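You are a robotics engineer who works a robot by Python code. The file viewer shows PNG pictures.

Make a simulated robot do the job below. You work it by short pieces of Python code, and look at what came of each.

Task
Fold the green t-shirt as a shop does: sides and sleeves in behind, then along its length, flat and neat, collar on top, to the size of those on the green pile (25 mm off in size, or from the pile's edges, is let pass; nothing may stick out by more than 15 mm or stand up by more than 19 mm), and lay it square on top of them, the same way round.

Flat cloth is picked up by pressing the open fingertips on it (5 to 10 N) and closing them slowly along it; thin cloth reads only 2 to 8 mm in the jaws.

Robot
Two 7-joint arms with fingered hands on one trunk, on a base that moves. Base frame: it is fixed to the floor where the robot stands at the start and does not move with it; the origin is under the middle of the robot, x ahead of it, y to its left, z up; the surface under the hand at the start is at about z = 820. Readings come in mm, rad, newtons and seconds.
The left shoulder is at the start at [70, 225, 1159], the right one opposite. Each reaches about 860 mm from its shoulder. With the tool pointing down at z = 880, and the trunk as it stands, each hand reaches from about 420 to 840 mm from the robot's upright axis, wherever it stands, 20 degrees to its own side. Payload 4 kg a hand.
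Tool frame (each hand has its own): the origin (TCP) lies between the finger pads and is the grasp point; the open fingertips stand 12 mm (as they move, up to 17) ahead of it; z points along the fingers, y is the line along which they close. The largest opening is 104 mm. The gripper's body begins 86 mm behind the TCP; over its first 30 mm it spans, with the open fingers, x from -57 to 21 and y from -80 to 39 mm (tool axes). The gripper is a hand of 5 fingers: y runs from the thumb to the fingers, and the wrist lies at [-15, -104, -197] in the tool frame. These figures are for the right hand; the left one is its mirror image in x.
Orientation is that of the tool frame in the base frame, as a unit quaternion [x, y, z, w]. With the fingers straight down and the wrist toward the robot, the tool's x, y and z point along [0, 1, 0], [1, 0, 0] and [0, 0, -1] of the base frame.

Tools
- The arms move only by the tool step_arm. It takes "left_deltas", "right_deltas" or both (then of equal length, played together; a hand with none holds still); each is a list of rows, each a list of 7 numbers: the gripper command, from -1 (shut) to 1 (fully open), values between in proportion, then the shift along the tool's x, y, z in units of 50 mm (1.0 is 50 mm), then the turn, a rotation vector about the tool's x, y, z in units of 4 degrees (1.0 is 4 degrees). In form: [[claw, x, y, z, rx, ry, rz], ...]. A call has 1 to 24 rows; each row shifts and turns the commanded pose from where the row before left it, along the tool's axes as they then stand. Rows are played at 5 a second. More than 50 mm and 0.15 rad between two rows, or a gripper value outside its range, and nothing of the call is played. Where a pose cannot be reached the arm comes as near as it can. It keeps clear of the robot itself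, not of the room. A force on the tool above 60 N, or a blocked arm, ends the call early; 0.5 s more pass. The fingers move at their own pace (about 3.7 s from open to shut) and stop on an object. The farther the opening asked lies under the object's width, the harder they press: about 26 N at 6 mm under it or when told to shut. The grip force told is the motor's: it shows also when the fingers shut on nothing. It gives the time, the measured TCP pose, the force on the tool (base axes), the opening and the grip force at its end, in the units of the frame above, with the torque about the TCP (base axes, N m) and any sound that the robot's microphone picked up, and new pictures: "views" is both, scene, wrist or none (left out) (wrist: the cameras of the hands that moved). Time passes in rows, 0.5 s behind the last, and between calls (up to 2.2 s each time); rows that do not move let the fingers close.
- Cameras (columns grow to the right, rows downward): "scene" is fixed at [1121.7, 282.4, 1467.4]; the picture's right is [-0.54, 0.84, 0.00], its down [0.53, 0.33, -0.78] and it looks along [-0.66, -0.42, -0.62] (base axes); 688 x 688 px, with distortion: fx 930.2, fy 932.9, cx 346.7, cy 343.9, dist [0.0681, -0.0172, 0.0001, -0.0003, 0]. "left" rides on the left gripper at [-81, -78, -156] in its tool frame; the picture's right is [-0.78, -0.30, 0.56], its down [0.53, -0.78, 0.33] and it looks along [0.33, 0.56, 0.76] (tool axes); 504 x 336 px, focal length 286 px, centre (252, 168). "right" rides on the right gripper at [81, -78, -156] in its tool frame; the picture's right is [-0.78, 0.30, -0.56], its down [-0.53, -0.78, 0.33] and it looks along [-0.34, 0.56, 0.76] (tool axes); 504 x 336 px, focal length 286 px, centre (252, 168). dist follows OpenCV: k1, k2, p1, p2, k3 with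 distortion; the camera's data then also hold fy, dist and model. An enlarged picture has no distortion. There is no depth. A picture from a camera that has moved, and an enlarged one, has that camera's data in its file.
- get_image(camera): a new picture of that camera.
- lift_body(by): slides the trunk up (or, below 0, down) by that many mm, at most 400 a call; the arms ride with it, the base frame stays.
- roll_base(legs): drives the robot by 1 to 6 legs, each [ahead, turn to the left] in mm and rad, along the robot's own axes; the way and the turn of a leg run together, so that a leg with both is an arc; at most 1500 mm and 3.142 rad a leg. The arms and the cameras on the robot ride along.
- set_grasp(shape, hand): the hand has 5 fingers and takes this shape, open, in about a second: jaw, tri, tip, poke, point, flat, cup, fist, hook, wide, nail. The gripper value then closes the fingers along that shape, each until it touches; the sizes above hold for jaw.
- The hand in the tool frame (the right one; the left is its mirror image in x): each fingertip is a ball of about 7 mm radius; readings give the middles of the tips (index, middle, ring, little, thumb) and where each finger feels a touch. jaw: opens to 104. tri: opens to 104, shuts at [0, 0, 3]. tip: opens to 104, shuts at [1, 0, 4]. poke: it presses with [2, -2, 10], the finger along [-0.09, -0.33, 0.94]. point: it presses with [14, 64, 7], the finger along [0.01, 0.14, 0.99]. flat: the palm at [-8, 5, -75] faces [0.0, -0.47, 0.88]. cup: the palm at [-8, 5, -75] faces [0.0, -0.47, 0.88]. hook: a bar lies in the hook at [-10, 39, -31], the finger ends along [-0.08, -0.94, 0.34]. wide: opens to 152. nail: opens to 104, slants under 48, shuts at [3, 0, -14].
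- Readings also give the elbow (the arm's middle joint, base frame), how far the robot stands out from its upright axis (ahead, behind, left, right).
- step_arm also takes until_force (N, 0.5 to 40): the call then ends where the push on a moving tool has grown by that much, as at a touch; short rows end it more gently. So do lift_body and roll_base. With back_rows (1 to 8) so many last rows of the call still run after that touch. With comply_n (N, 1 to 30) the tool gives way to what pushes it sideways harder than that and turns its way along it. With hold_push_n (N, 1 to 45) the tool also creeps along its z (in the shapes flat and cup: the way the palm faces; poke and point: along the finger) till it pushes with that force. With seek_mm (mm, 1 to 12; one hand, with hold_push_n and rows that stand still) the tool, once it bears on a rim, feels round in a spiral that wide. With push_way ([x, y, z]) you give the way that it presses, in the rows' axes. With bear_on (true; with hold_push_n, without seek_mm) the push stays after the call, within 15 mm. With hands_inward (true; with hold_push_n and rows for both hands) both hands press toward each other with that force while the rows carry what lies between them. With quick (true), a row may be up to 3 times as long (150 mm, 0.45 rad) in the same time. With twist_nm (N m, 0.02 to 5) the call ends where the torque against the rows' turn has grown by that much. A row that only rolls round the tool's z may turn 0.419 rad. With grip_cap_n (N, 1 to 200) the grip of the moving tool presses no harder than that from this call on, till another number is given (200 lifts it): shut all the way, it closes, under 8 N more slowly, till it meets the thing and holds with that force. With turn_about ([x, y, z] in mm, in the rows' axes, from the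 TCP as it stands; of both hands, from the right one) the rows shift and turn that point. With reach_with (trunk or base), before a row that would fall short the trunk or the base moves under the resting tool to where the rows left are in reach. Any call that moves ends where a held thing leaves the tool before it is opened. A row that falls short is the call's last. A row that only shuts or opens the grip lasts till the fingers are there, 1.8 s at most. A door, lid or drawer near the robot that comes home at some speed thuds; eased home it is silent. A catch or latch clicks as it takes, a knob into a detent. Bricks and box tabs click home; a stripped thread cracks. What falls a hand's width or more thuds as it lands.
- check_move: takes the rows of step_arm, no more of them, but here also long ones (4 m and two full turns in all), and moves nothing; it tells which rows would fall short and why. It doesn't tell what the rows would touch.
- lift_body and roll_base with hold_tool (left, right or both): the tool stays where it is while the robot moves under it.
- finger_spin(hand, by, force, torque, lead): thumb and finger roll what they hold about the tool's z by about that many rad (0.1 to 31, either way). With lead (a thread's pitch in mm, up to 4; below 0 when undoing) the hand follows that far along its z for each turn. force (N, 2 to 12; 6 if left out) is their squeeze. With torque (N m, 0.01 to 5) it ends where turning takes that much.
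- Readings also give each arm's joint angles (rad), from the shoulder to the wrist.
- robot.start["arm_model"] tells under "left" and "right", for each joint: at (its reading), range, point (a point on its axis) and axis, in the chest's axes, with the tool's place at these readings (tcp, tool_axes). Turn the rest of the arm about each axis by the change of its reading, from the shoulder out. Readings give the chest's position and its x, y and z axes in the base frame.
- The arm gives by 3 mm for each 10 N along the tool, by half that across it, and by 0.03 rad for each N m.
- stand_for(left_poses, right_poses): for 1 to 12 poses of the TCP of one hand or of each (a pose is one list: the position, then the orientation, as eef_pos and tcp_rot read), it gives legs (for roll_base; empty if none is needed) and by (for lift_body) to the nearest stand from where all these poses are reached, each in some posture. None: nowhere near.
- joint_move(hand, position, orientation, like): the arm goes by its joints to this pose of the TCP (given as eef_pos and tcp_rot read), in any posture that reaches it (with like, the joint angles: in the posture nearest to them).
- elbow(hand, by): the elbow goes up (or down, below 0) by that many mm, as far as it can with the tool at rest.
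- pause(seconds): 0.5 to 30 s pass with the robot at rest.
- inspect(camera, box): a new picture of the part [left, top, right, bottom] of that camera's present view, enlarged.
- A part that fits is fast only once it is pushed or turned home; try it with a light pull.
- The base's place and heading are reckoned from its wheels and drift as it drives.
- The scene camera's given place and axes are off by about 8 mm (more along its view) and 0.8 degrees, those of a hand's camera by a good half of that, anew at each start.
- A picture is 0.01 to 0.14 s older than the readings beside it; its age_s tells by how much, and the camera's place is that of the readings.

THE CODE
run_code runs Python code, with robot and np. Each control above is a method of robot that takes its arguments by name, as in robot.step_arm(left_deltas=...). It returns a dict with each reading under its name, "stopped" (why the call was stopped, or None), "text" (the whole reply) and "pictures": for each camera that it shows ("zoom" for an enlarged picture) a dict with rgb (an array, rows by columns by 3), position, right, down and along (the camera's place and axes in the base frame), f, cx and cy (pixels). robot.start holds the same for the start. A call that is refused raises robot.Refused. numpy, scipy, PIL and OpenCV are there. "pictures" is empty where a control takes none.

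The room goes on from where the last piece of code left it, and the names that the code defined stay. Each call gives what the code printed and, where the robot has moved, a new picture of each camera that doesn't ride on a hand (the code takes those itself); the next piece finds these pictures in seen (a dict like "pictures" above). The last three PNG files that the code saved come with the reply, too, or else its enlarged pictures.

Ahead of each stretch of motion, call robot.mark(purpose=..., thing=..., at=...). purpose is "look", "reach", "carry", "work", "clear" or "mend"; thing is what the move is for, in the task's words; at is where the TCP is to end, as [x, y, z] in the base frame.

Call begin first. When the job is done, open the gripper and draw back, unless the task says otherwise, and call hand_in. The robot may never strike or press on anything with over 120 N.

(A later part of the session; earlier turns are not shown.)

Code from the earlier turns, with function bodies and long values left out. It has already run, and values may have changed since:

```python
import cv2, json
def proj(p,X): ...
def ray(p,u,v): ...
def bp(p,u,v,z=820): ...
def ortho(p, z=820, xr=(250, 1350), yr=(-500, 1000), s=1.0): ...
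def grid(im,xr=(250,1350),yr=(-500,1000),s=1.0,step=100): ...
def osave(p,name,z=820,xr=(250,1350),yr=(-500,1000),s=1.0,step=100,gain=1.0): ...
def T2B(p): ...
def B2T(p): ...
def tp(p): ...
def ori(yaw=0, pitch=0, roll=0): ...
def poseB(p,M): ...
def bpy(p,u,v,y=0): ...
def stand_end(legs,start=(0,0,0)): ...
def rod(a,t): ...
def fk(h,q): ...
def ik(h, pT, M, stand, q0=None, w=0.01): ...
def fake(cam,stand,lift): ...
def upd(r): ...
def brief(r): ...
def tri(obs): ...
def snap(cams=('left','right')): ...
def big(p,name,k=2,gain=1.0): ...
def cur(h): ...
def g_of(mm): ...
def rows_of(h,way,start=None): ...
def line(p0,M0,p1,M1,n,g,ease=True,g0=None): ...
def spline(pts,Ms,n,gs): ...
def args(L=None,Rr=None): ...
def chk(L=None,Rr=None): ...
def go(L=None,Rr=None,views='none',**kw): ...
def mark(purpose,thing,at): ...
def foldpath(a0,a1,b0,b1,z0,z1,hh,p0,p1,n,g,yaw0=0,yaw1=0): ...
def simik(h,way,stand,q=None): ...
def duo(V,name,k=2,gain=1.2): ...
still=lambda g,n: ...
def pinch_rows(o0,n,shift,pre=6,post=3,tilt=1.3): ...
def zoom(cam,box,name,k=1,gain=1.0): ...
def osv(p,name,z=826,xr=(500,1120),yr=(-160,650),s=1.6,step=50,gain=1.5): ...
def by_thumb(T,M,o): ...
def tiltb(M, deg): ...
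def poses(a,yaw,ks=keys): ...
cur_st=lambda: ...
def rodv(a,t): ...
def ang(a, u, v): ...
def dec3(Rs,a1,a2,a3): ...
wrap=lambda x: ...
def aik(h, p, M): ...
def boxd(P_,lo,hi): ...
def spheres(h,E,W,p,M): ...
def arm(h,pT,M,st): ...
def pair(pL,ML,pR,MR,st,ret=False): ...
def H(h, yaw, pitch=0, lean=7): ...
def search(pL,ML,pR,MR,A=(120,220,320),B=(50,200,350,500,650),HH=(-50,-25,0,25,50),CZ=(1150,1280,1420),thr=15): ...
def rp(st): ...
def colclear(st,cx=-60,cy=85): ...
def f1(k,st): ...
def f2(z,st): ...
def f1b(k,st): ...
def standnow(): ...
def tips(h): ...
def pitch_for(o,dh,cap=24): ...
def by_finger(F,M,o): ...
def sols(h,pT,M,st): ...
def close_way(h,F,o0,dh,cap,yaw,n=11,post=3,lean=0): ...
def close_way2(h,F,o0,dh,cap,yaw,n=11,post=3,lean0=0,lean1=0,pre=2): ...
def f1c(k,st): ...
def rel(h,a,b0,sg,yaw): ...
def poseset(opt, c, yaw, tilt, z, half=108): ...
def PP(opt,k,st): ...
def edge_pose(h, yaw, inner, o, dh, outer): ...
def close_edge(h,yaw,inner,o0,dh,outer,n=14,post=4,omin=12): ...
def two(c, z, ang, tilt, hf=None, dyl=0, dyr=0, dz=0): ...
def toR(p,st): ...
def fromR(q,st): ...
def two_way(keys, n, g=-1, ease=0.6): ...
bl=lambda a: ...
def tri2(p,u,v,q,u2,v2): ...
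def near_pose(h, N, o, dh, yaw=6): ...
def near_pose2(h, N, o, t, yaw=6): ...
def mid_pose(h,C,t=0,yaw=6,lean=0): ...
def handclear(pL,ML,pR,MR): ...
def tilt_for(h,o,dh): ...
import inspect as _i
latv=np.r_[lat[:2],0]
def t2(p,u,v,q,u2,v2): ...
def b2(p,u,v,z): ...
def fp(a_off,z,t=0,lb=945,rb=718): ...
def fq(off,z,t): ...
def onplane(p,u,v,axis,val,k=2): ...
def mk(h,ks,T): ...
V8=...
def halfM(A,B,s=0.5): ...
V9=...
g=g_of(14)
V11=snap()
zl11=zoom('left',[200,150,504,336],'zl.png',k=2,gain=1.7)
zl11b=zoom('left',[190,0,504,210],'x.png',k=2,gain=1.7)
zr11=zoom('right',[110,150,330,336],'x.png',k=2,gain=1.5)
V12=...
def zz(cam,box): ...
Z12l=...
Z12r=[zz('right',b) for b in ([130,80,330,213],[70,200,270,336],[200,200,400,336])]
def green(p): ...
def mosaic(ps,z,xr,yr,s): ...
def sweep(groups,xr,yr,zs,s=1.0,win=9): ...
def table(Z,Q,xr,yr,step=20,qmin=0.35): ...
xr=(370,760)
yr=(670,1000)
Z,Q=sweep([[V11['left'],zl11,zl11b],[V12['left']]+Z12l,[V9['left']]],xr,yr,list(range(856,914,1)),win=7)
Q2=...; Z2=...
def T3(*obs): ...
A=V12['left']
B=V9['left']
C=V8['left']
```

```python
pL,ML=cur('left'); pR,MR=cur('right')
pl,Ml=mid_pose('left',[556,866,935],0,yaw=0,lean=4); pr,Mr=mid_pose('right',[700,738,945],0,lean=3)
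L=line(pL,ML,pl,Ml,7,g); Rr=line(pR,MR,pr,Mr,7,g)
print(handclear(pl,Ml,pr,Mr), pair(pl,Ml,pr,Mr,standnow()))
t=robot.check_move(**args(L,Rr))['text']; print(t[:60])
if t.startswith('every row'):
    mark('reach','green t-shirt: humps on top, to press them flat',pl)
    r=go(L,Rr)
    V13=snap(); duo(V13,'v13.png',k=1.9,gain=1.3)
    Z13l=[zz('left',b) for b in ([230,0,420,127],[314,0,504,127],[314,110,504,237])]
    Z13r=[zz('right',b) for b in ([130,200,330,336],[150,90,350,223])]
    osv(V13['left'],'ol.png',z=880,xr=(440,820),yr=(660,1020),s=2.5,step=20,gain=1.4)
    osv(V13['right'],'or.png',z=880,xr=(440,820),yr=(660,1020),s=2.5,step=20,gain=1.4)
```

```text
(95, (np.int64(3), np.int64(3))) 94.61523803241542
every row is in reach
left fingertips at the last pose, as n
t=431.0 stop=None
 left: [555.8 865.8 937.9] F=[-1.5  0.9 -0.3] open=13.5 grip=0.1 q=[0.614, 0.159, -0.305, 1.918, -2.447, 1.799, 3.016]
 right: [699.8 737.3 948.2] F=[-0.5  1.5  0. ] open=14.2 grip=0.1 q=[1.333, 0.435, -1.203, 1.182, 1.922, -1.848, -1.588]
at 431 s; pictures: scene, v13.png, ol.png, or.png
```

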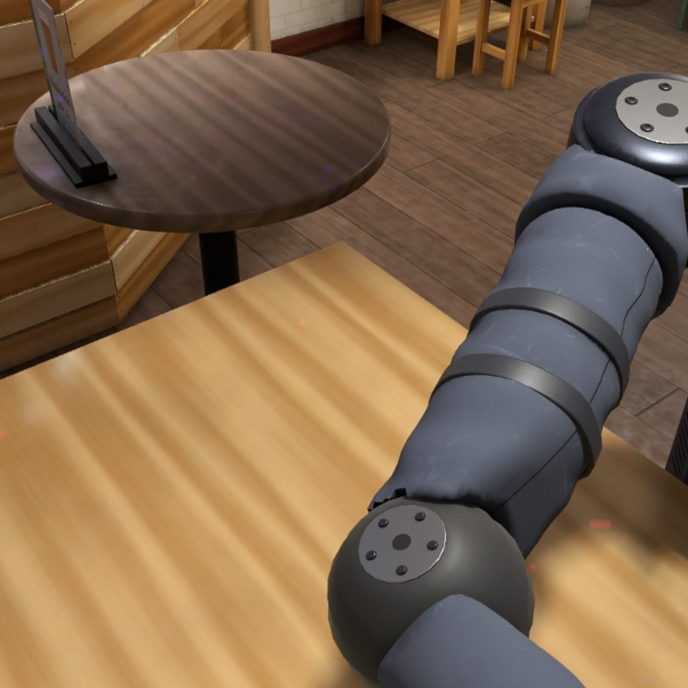

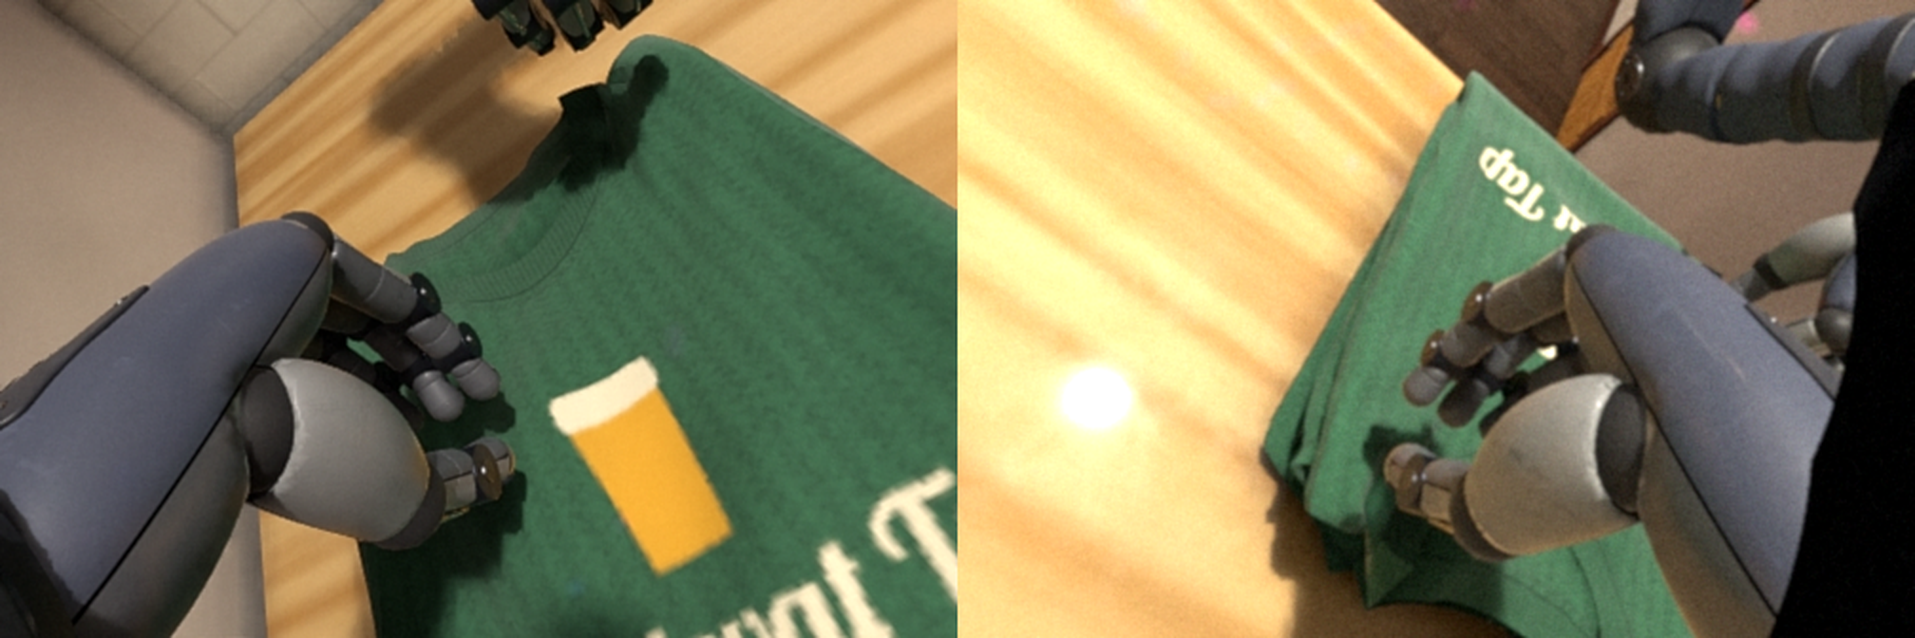

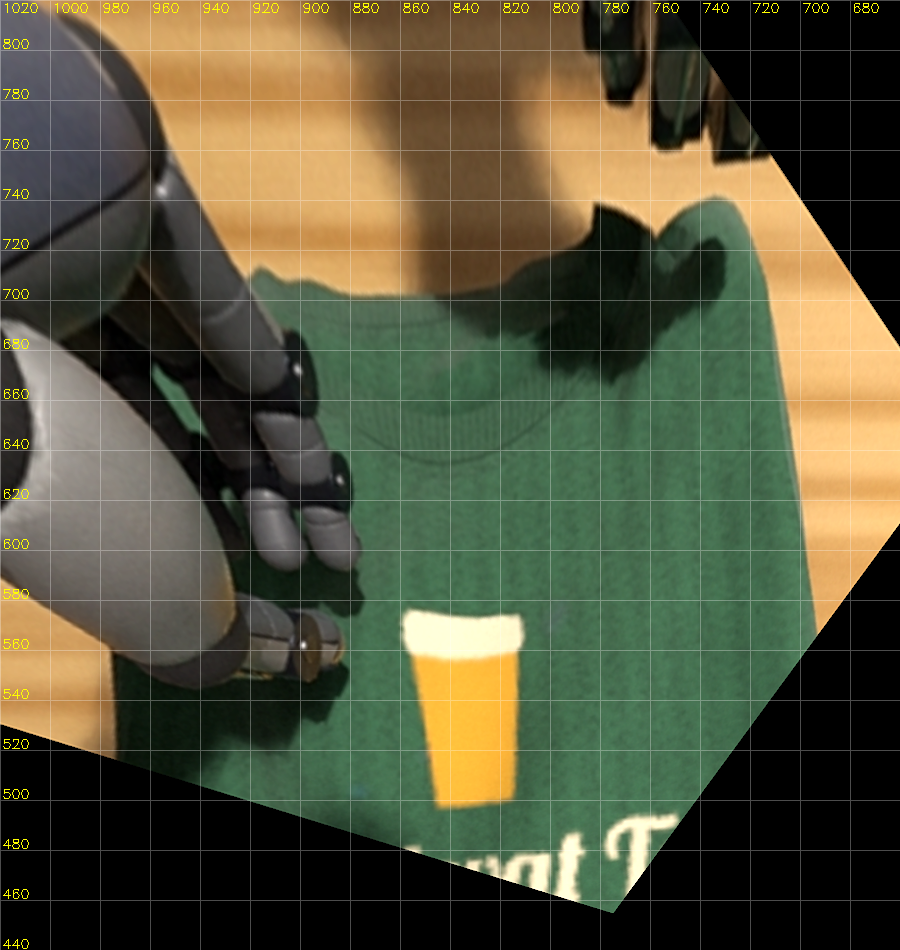

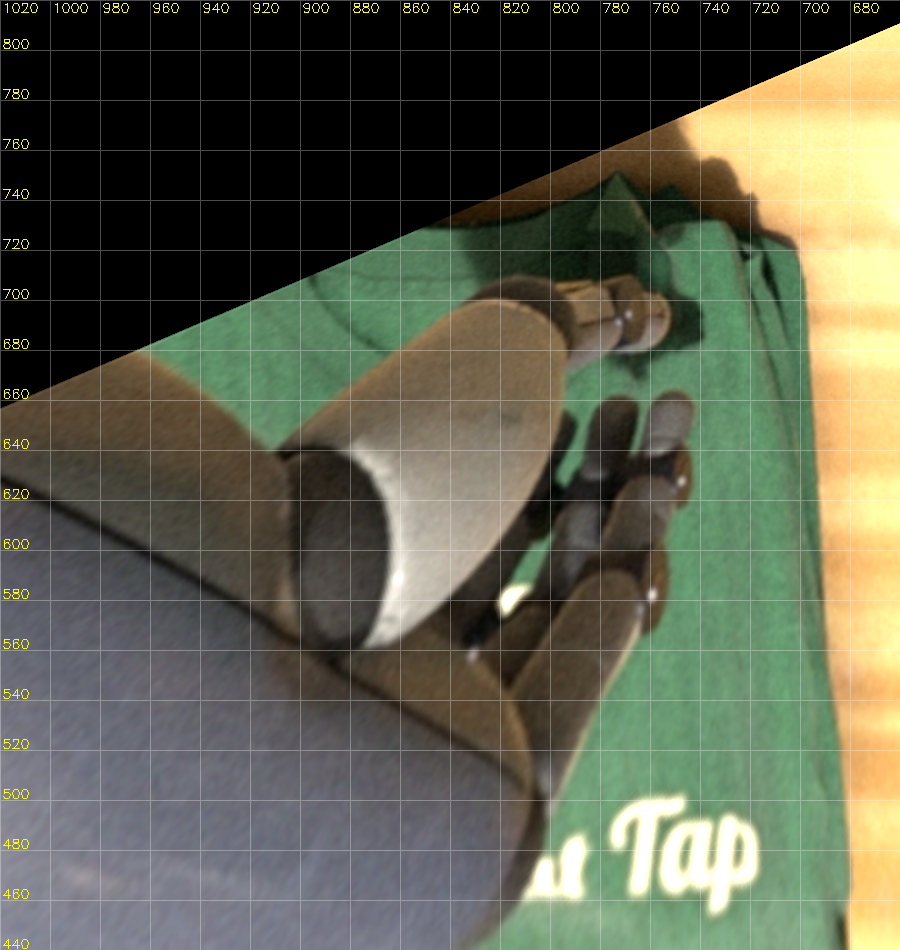

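```python
za=zoom('left',[270,5,400,105],'a.png',k=2,gain=2.2)
zb=zoom('right',[145,205,300,330],'b.png',k=2,gain=1.8)
print(B2T(V13['left']['position']),B2T(V13['right']['position']))
print('tip',T3((V13['left'],559,97,1.9),(V13['right'],1367-958,607,1.9)))
```

```text
[ 478.27  796.09 1099.8 ] [ 785.14  672.81 1108.6 ]
tip (array([749.9, 779.3, 869.5]), [2.2, 2.2])
at 431 s; pictures: a.png, b.png
```

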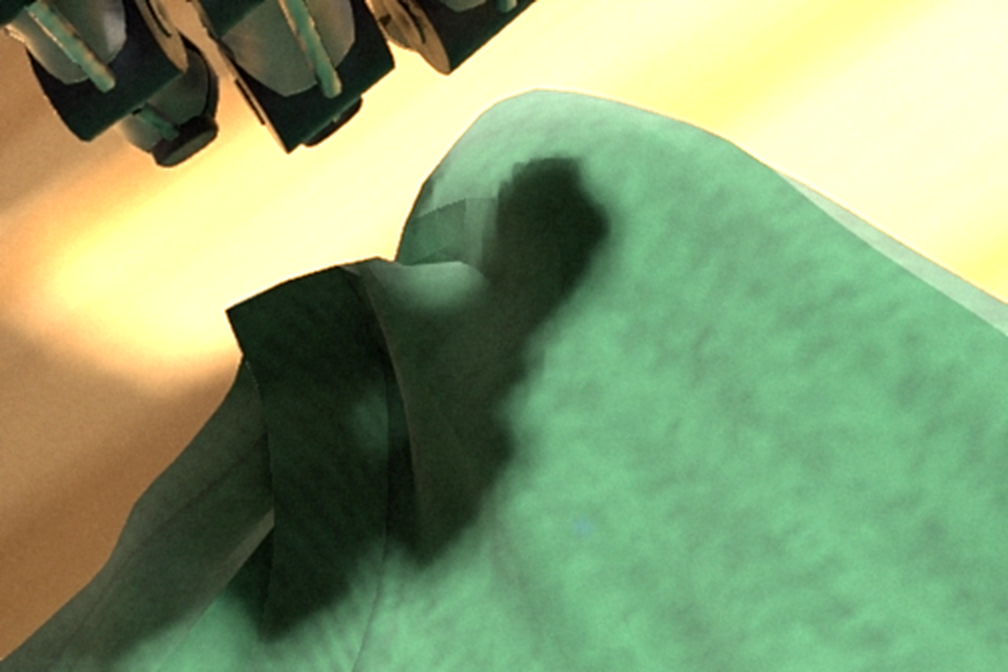

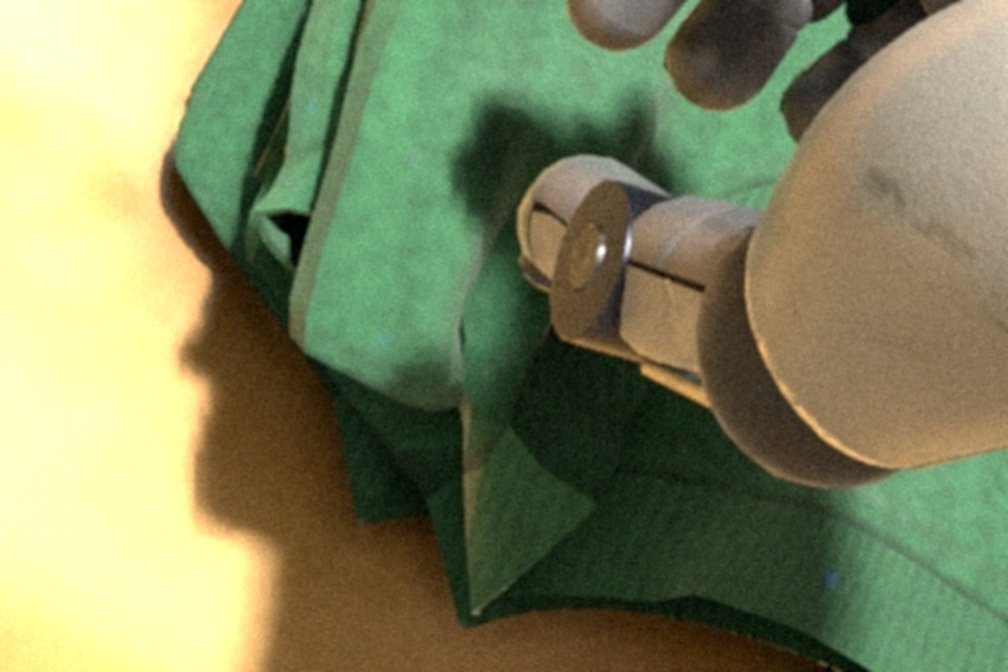

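```python
print('tip',t2(za,227,311,zb,474,612))
print('seam',t2(za,345,268,zb,467,470))
print('buckle',t2(za,395,260,zb,462,400), t2(za,428,182,zb,445,408))
print('corner',t2(za,540,92,zb,305,350), t2(za,500,103,zb,370,385))
print('edge',t2(za,700,128,zb,325,230))
for z in (858,864,870): print(z,'hem corner',b2(zb,252,212,z),'pile lower corner',b2(zb,177,160,835),'pile top corner',b2(zb,247,265,851))
print('pile tips',b2(zb,360,522,835),b2(zb,468,625,851))
xr=(440,760); yr=(680,1000)
Z,Q=sweep([[V13['left']]+Z13l,[V12['left']]+Z12l,[V13['right']]+Z13r],xr,yr,list(range(860,906,1)),win=7)
table(Z,Q,xr,yr,step=15,qmin=0.3)
```

```text
tip (array([749.1, 779.9, 870.4]), [2.1, 2.1])
seam (array([733.5, 764. , 877.9]), [0.2, 0.2])
buckle (array([725.9, 757.7, 879.9]), [0.1, 0.1]) (array([729.2, 750.7, 887.2]), [2.6, 2.6])
corner (array([732.3, 729.7, 885.2]), [1.7, 1.7]) (array([732.1, 737.5, 889.3]), [3.6, 3.6])
edge (array([713.5, 720.3, 880.5]), [6.3, 6.3])
858 hem corner [713. 720. 858.] pile lower corner [706. 708. 835.] pile top corner [718. 725. 851.]
864 hem corner [715. 718. 864.] pile lower corner [706. 708. 835.] pile top corner [718. 725. 851.]
870 hem corner [716. 717. 870.] pile lower corner [706. 708. 835.] pile top corner [718. 725. 851.]
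pile tips [740. 767. 835.] [748. 786. 851.]
a\b   990  975  960  945  930  915  900  885  870  855  840  825  810  795  780  765  750  735  720  705  690
 750  890    .    .    .  860  860  893  894  894    .  860  860  860  894  870  870  897    .  874  873  866
 735    .  898    .    .  860  864  874  901  860    .  862  862  871  885    .  885    .  882  874  874    .
 720  878    .    .    .    .  869  887    .  866  866  865  866  872  879    .  884  860  896  905    .    .
 705    .  894    .    .    .  878  897  865  865  866  875  874  872  871    .    .    .  896  897  874  860
 690    .    .    .    .  902    .  878  869    .  873  868  871  872  873    .    .  890  893  898  884  860
 675    .    .  884  873  872  871  871  868  868  876  877  876  871  873  875  905  887  868  900  862  861
 660  897    .  871  905  888    .    .  900  872  876  875  877  878    .  881  880  890  892  900  864  863
 645  895    .  905  868  870  883  882  881  880  891  865  878  879  881  890  888  891  893  900  865  865
 630    .    .    .  898    .    .  890    .  879  886  875  877  878  880  879  892  891  883  901  902  866
 615    .    .  896    .    .  875  875  905  904  880  874  879  879  879  879  880  882  898  901  869  869
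 600  870    .    .  860  860  877  892  892  883  883  880  878  880  880  882  884  882  880  867  903  871
 585    .    .  870    .  861  860  877  891  888  889  880  881  880  881  884  863  861  880  867  905  872
 570  890    .    .    .  861  861  876  893  893  892  892  888  883  883  886    .  896  896  884  905  872
 555    .    .    .    .    .    .    .    .    .  892  893  894  884  886    .  897  877  895  866  891    .
 540  866    .    .    .    .    .  865    .    .  891  890  881  882    .    .  880  876  877  897    .    .
 525  881    .    .  888  887    .  900  900  894  891  889  883  884    .    .  879  876  876    .    .    .
 510    .  884    .  877    .  888  890  893  893  888  886  884  872  893  879  876  875  875    .    .    .
 495    .    .    .    .    .    .  884  892  892  885  885  884    .    .  877  876  875    .    .    .    .
 480  878    .    .    .  866  886    .  862    .  871  883    .    .  880  877  875    .    .    .    .    .
 465    .    .    .  866  866    .    .  902  903  878  871    .    .  877  877    .    .    .    .    .    .
 450    .    .    .    .    .    .    .    .    .    .    .    .    .    .    .    .    .    .    .    .    .
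at 431 s; pictures: none, as the robot has not moved
```

```python
pL,ML=cur('left'); pR,MR=cur('right')
g2=g_of(26)
pl,Ml=mid_pose('left',[551,860,877],0,yaw=0,lean=5); pr,Mr=mid_pose('right',[703,738,915],0,lean=4)
L=line(pL,ML,pl,Ml,7,g2); L+=[L[-1]]*3
Rr=line(pR,MR,pr,Mr,10,g)
t=robot.check_move(**args(L,Rr))['text']; print(t[:60])
if t.startswith('every row'):
    mark('work','green t-shirt: pat the top flat',pl)
    r=go(L,Rr); print(tips('left'))
    V14=snap(); duo(V14,'v14.png',k=1.9,gain=1.3)
    pL,ML=cur('left')
    L=line(pL,ML,pL+[12,8,42],ML,4,g_of(20))
    mark('clear','green t-shirt: pat the top flat',L[-1][0])
    r=go(L)
    V15=snap(); duo(V15,'v15.png',k=1.9,gain=1.3)
```

```text
every row is in reach
left fingertips at the last pose, as n
t=433.5 stop=None
 left: [551.3 860.4 881.6] F=[ 0.2 -0.9  4.4] open=25.3 grip=0.1 q=[0.504, 0.213, -0.353, 1.895, -2.445, 1.658, 2.983]
 right: [702.9 738.6 918.7] F=[1.6 0.4 0.3] open=14.2 grip=0.0 q=[1.297, 0.415, -1.223, 1.14, 1.88, -1.831, -1.628]
[[571.2 854.6 878.1]
 [572.1 870.8 876.6]
 [572.3 887.7 879.5]
 [573.  903.3 890.1]
 [530.3 860.4 878.7]]
t=434.5 stop=stopped in row 4 (left hand): the held thing left the tool; the commanded pose is now the measured one
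 left: [561.8 868.5 920.2] F=[-2.  -1.  -1.9] open=19.0 grip=0.0 q=[0.611, 0.19, -0.342, 1.868, -2.417, 1.737, 3.016]
 right: [703.3 739.  918.4] F=[1.7 0.4 0.2] open=14.2 grip=0.1 q=[1.297, 0.415, -1.223, 1.14, 1.88, -1.831, -1.63]
at 434 s; pictures: scene, v14.png, v15.png
```

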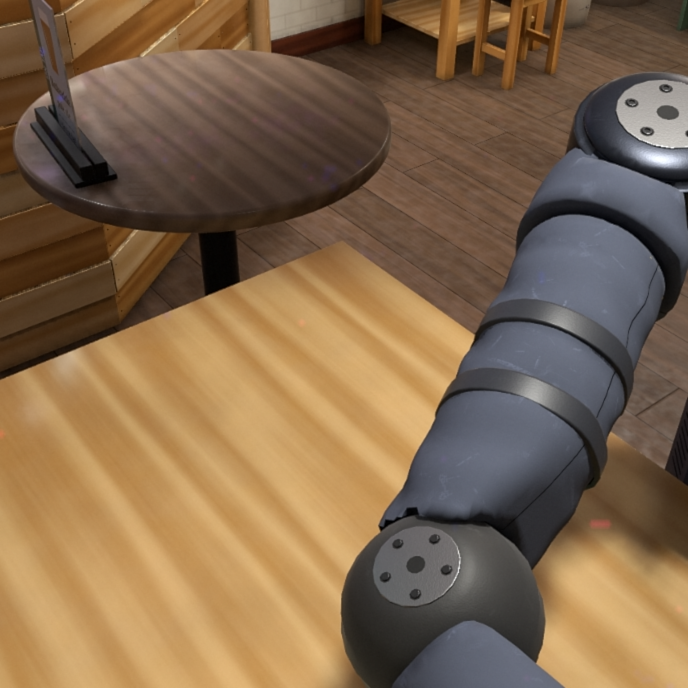

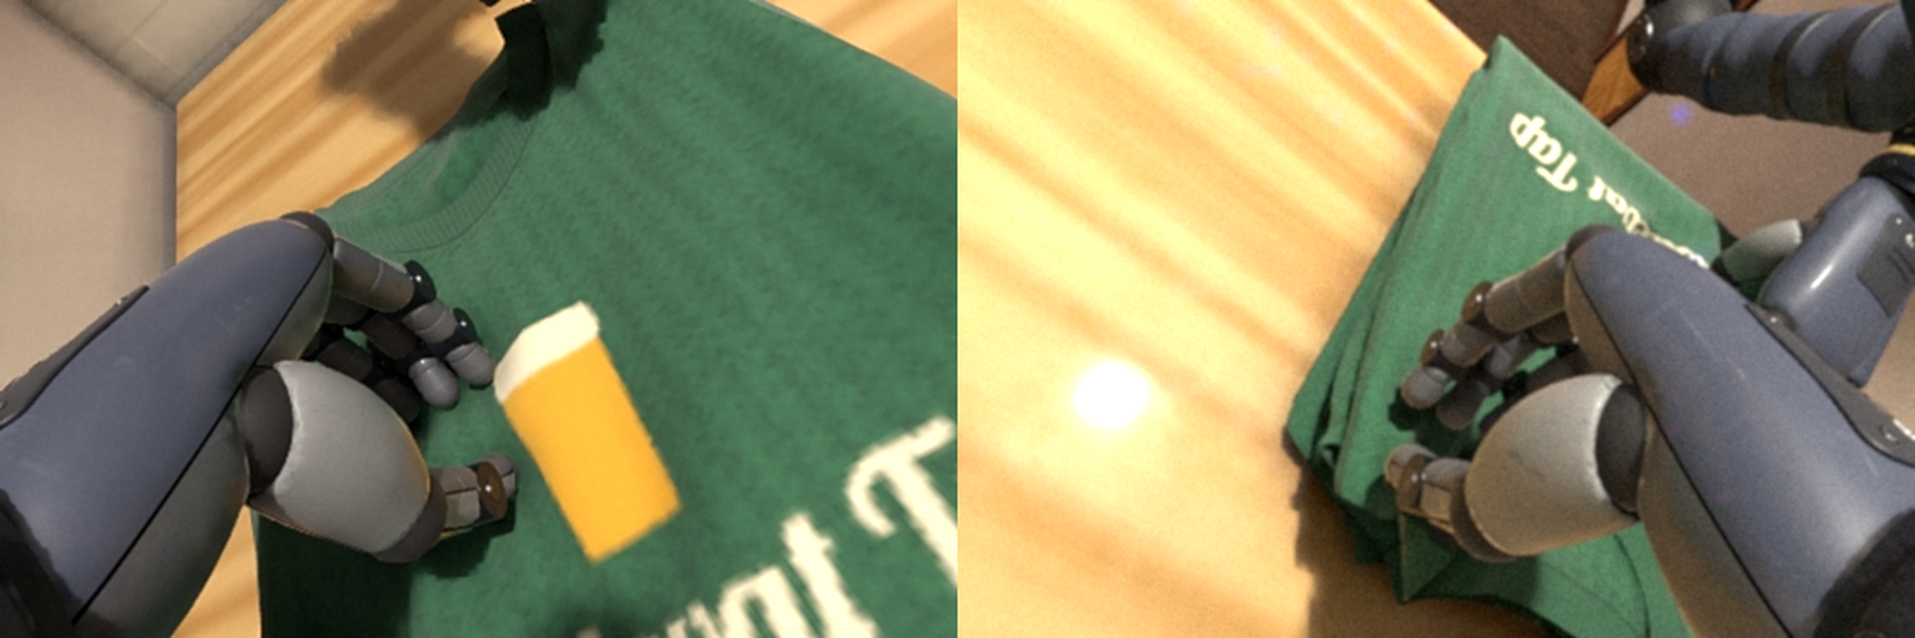

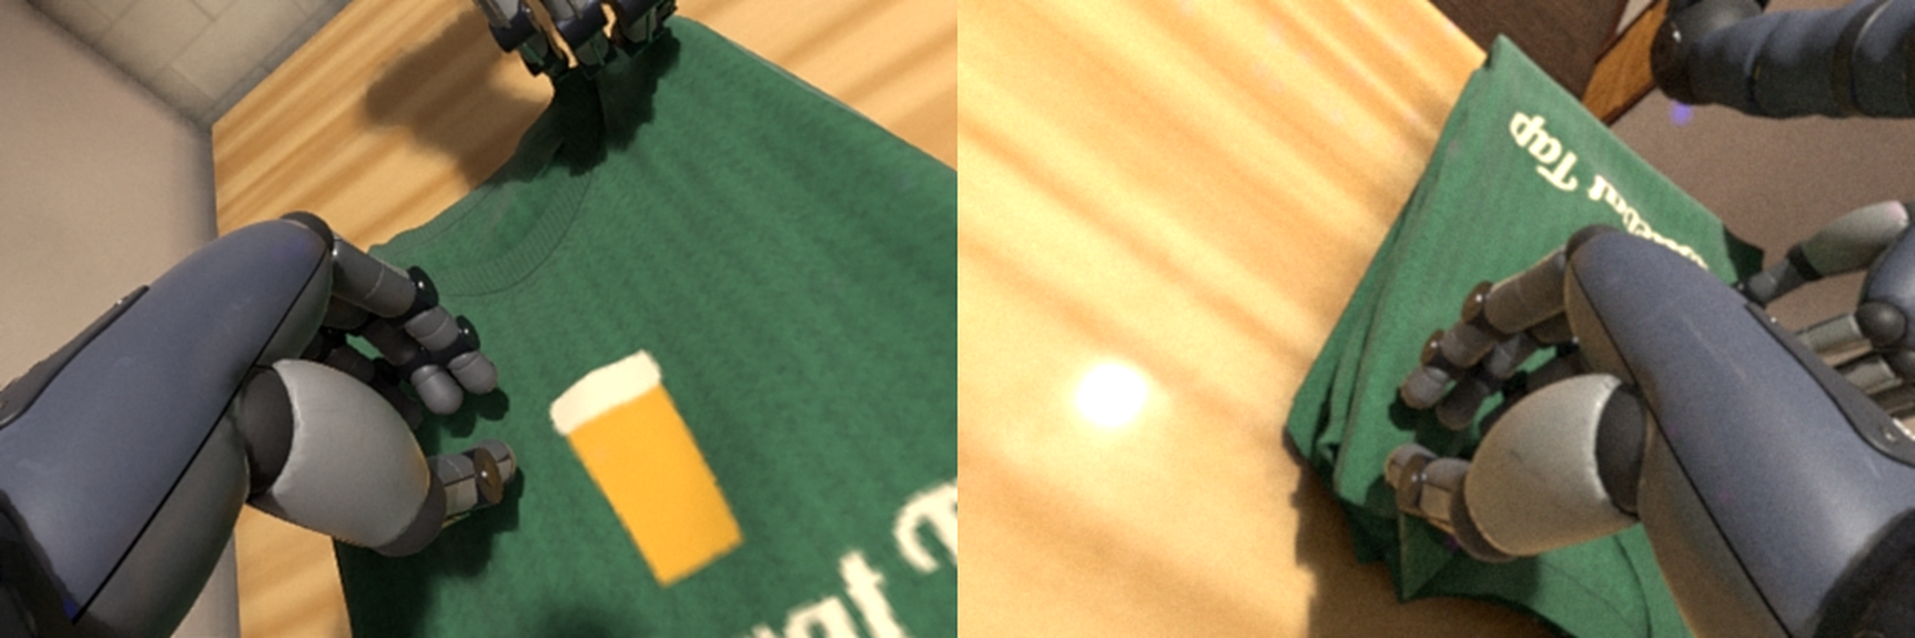

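```python
def zat(p,u,v,ab,k=1.9):
    d=B2T(ray(p,u/k,v/k)); o=B2T(p['position']); s=np.dot(np.array(ab)-o[:2],d[:2])/np.dot(d[:2],d[:2]); return np.round(o+s*d,1)
print('before',zat(V13['left'],549,402,(570.5,854)),zat(V13['left'],571,434,(555.2,850.7)),zat(V13['left'],643,356,(574.5,809)),zat(V13['left'],659,574,(497,842.5)))
print('after ',zat(V15['left'],550,407,(570.5,854)),zat(V15['left'],566,435,(555.2,850.7)),zat(V15['left'],646,350,(574.5,809)),zat(V15['left'],665,585,(497,842.5)))
Z15l=[zz('left',b) for b in ([250,40,440,167],[260,150,450,277],[300,209,490,336])]
big(Z15l[1],'a.png',2,1.5)
zc=zoom('right',[300,60,480,180],'b.png',k=2,gain=1.2)
```

```text
before [570.4 854.2 893.1] [554.6 851.6 890.6] [574.  812.1 880.4] [496.5 842.7 889.7]
after  [570.3 854.4 883.7] [554.7 851.4 889.9] [574.3 810.8 878.2] [497.5 842.4 885.6]
at 434 s; pictures: a.png, b.png
```

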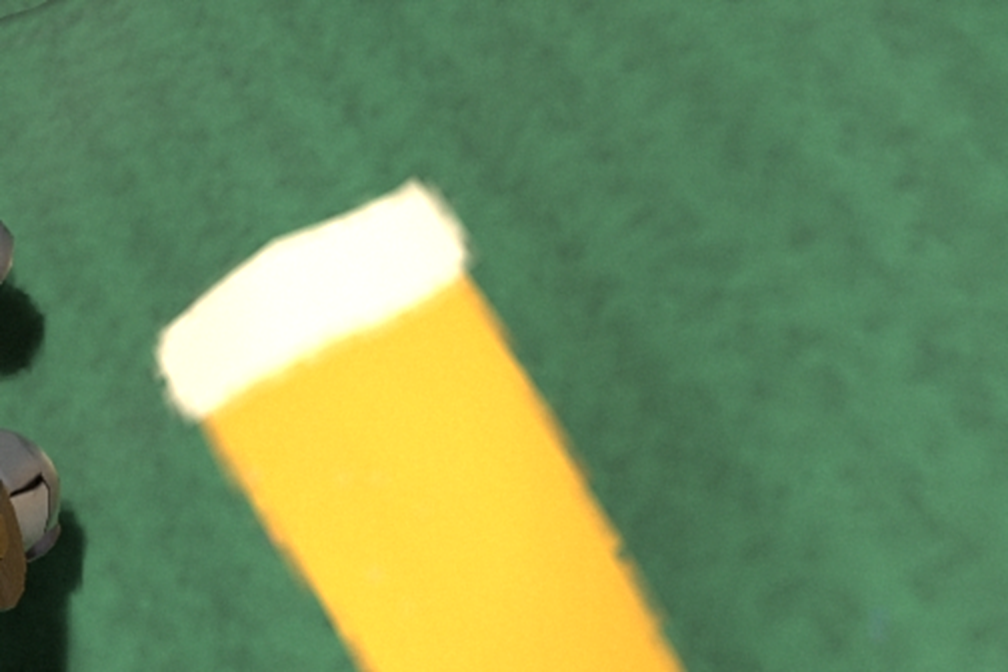

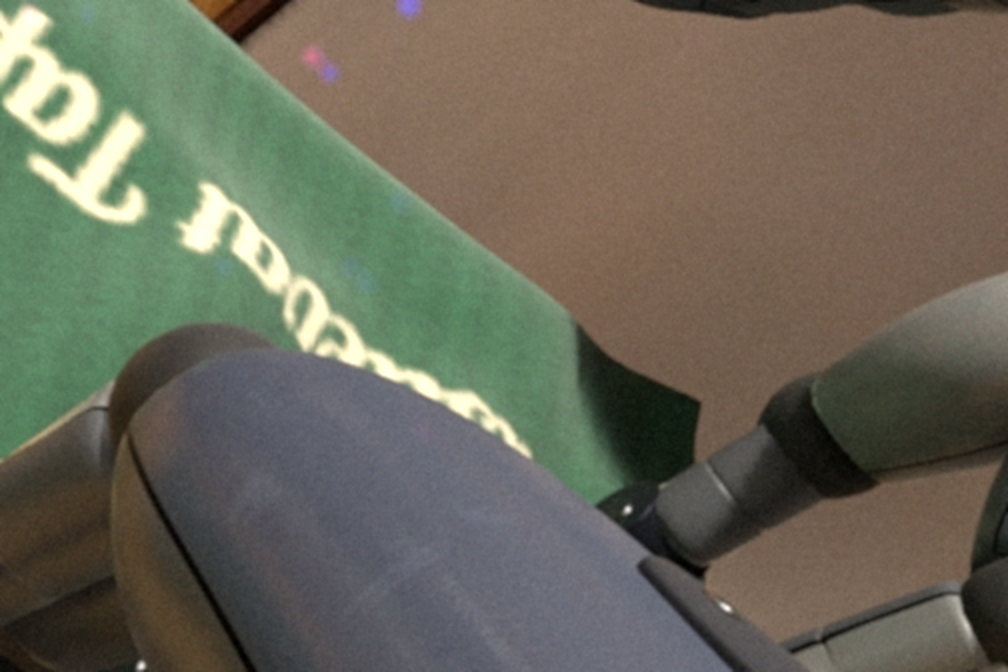

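```python
print('L corner',t2(zc,698,402,zl11,188,455), zat(zc,698,402,(386,950),2))
print('fold crest',[zat(zc,*uv,ab,2) for uv,ab in [((600,345),(386,920)),((400,185),(392,830)),((250,50),(398,770))]])
for uv in [(600,345),(400,185),(250,50)]: print(onplane(zc,*uv,0,390),onplane(zc,*uv,0,410))
print('R corner',T3((V15['right'],1500-958,35,1.9),(V12['right'],1388-958,180,1.9),(V11['right'],0,0,1)) if False else T3((V15['right'],1500-958,35,1.9),(V12['right'],1388-958,180,1.9)))
xr=(450,720); yr=(720,940)
Z,Q=sweep([[V15['left']]+Z15l,[V15['right']]],xr,yr,list(range(866,906,1)),win=7)
table(Z,Q,xr,yr,step=15,qmin=0.3)
```

```text
L corner (array([384.6, 956. , 884.5]), [1.9, 1.9]) [387.4 952.1 885.2]
fold crest [array([386.8, 921.3, 877.6]), array([397.4, 842.8, 877.4]), array([402.8, 786.7, 879.1])]
[390.  919.3 879.2] [410.  907.2 889.4]
[390.  846.  873.6] [410.  837.5 884. ]
[390.  790.3 872.4] [410.  784.6 882.9]
R corner (array([411.7, 679.6, 878.8]), [0.3, 0.3])
a\b   930  915  900  885  870  855  840  825  810  795  780  765  750  735
 710    .    .    .  903  873  901  866  882  884  869  870    .    .    .
 695    .  905  892  894  896  890    .  884    .    .    .    .    .  892
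 680    .    .    .  895    .  901    .  898  887    .    .    .  891  886
 665  892    .    .  873    .  897    .    .  886  877    .    .  904    .
 650  881    .  895    .    .  900    .    .    .    .    .  896    .  869
 635    .  879    .  884    .    .    .    .    .    .    .  896    .  884
 620  869    .  882  884  885  901  901    .    .    .  882    .  866  883
 605    .    .    .  884    .    .    .    .    .    .    .    .  892  896
 590    .    .  893    .    .    .    .    .    .    .    .    .  880  895
 575    .    .    .    .    .    .  867    .  887    .    .    .  895  880
 560    .    .    .    .    .  884  877  885    .    .  900  897  878  894
 545    .  896    .    .  885    .    .  888  887    .  883  881  877  893
 530    .  879    .    .    .    .    .    .    .    .    .  881  876  876
 515  898  878    .    .    .    .    .    .    .  866  866  877  875    .
 500    .    .    .  898  899    .    .  901    .    .  877  876    .    .
 485    .    .    .    .    .    .    .  901  881  881  877  876    .    .
 470    .    .    .    .    .    .    .    .    .  879  878    .    .    .
 455    .    .    .    .    .    .    .    .    .    .    .    .    .    .
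at 434 s; pictures: none, as the robot has not moved
```

```python
pL,ML=cur('left'); pR,MR=cur('right')
CL=np.array([668,930,875.0]); CR=np.array([703,742,874.5])
pl,Ml=mid_pose('left',CL,0,yaw=0,lean=5); pr,Mr=mid_pose('right',CR,0,lean=4)
L=spline([pL,pl+[-25,-14,42],pl+[0,0,14],pl],[ML,Ml,Ml,Ml],10,g)
Rr=[(pR,MR,g)]*4+line(pR,MR,pr,Mr,6,g)
L+=[L[-1]]*1; Rr+=[Rr[-1]]*1
L+=line(pl,Ml,pl+11*latv,Ml,5,g); Rr+=line(pr,Mr,pr-11*latv,Mr,5,g)
print(pair(pl,Ml,pr,Mr,standnow()))
t=robot.check_move(**args(L,Rr))['text']; print(t[:300])
if t.startswith('every row'):
    mark('work','green t-shirt: smooth the shoulders',L[-1][0])
    r=go(L,Rr); print(tips('left')); print(tips('right'))
    V16=snap(); duo(V16,'v16.png',k=1.9,gain=1.4)
```

```text
99.81984392453012
every row is in reach
left fingertips at the last pose, as now bent (base frame): [[962.0, 644.0, 875.0], [968.0, 660.0, 873.0], [974.0, 677.0, 876.0], [981.0, 690.0, 886.0], [933.0, 662.0, 876.0]]
right fingertips at the last pose, as now bent (base frame): [[897.0, 443.0, 874.0], [901.0, 460.0, 87
t=438.2 stop=None
 left: [666.8 939.8 879.5] F=[-1.5 -2.6  3.2] open=15.8 grip=0.0 q=[0.853, 0.096, -0.429, 1.237, -2.414, 1.421, 2.806]
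 right: [703.7 732.3 879.6] F=[1.9 3.3 3.2] open=13.9 grip=0.0 q=[1.229, 0.428, -1.229, 1.138, 1.834, -1.784, -1.681]
[[680.5 933.2 877.4]
 [680.4 950.6 873.6]
 [682.8 967.  877.5]
 [684.3 981.7 887.9]
 [652.2 938.5 876.4]]
[[690.3 723.6 875.8]
 [688.3 741.3 874.7]
 [687.5 757.7 877.7]
 [682.3 773.2 888.8]
 [718.6 733.6 876.8]]
at 438 s; pictures: scene, v16.png
```

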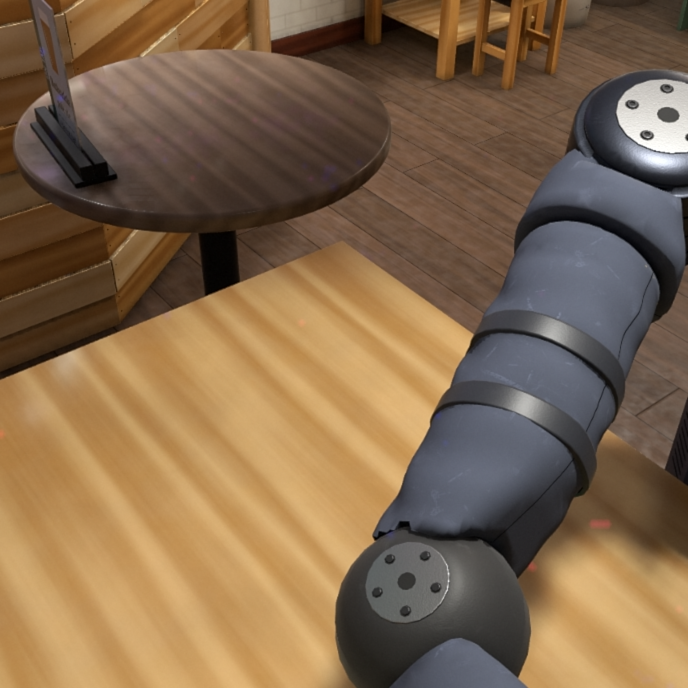

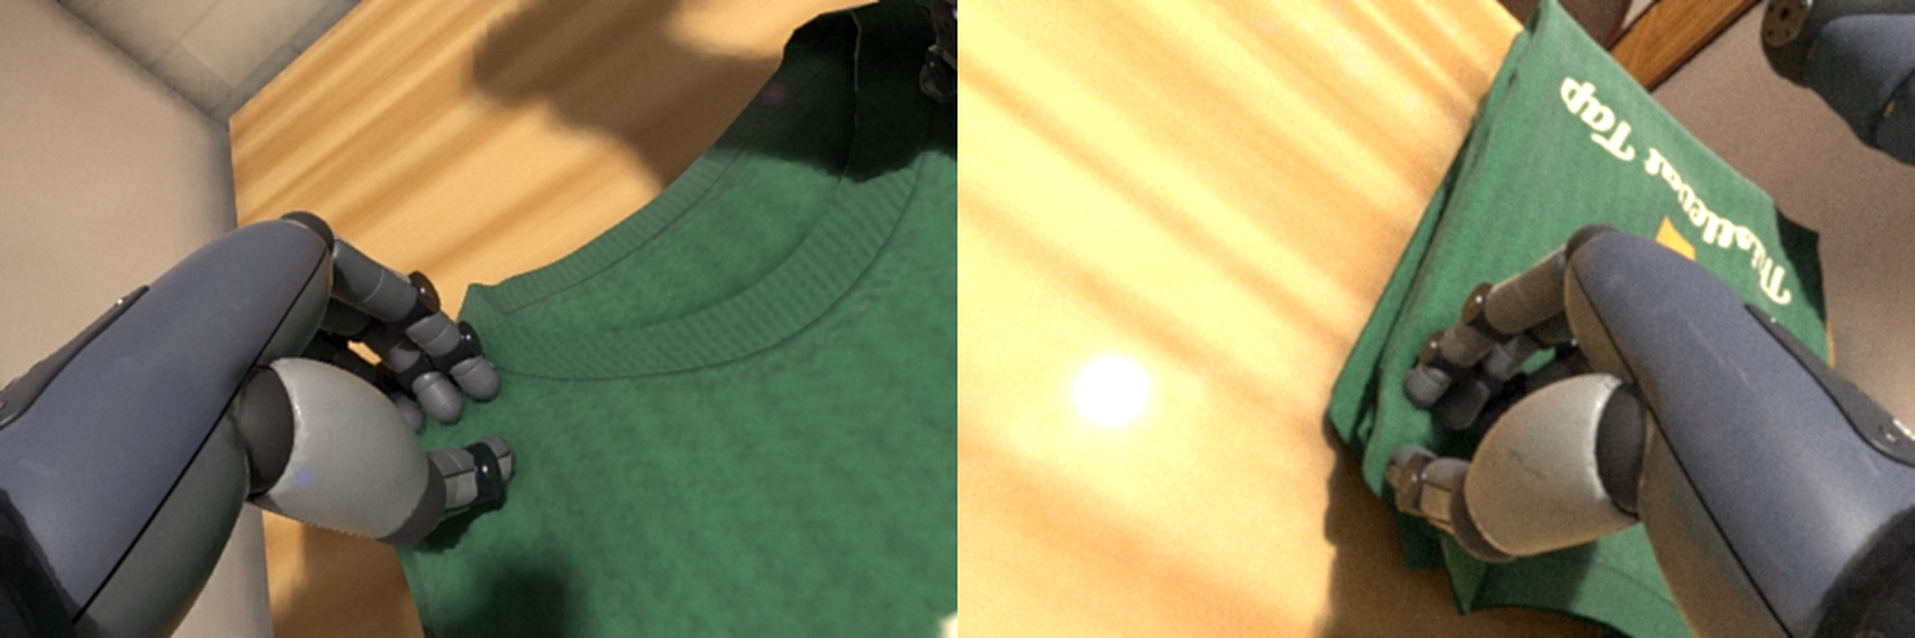

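```python
pL,ML=cur('left'); pR,MR=cur('right')
L=spline([pL,pL+[0,1,25],pL+[-14,-3,62]],[ML,ML,ML],5,g_of(17)); Rr=spline([pR,pR+[0,-1,25],pR+[-10,3,62]],[MR,MR,MR],5,g_of(17))
t=robot.check_move(**args(L,Rr))['text']; print(t[:60])
if t.startswith('every row'):
    mark('clear','green t-shirt: lift off the shoulders',L[-1][0])
    r=go(L,Rr)
    V17=snap(); duo(V17,'v17.png',k=1.9,gain=1.3)
    osv(V17['left'],'ol.png',z=877,xr=(540,820),yr=(700,1040),s=2.8,step=20,gain=1.4)
    zb=zoom('right',[145,200,310,336],'b.png',k=2,gain=1.8)
    Z17l=[zz('left',b) for b in ([240,130,430,257],[314,30,504,157],[314,140,504,267],[260,209,450,336])]
    Z17r=[zz('right',b) for b in ([150,130,350,263],[220,20,420,153])]
```

```text
every row is in reach
left fingertips at the last pose, as n
t=439.9 stop=None
 left: [652.  938.6 939.8] F=[-3.5  0.3  0.9] open=15.2 grip=0.1 q=[0.915, 0.122, -0.408, 1.351, -2.382, 1.564, 2.885]
 right: [695.  734.3 940.3] F=[ 1.8  0.6 -0.9] open=18.0 grip=0.2 q=[1.318, 0.436, -1.206, 1.204, 1.909, -1.845, -1.567]
at 440 s; pictures: scene, v17.png, ol.png, b.png
```

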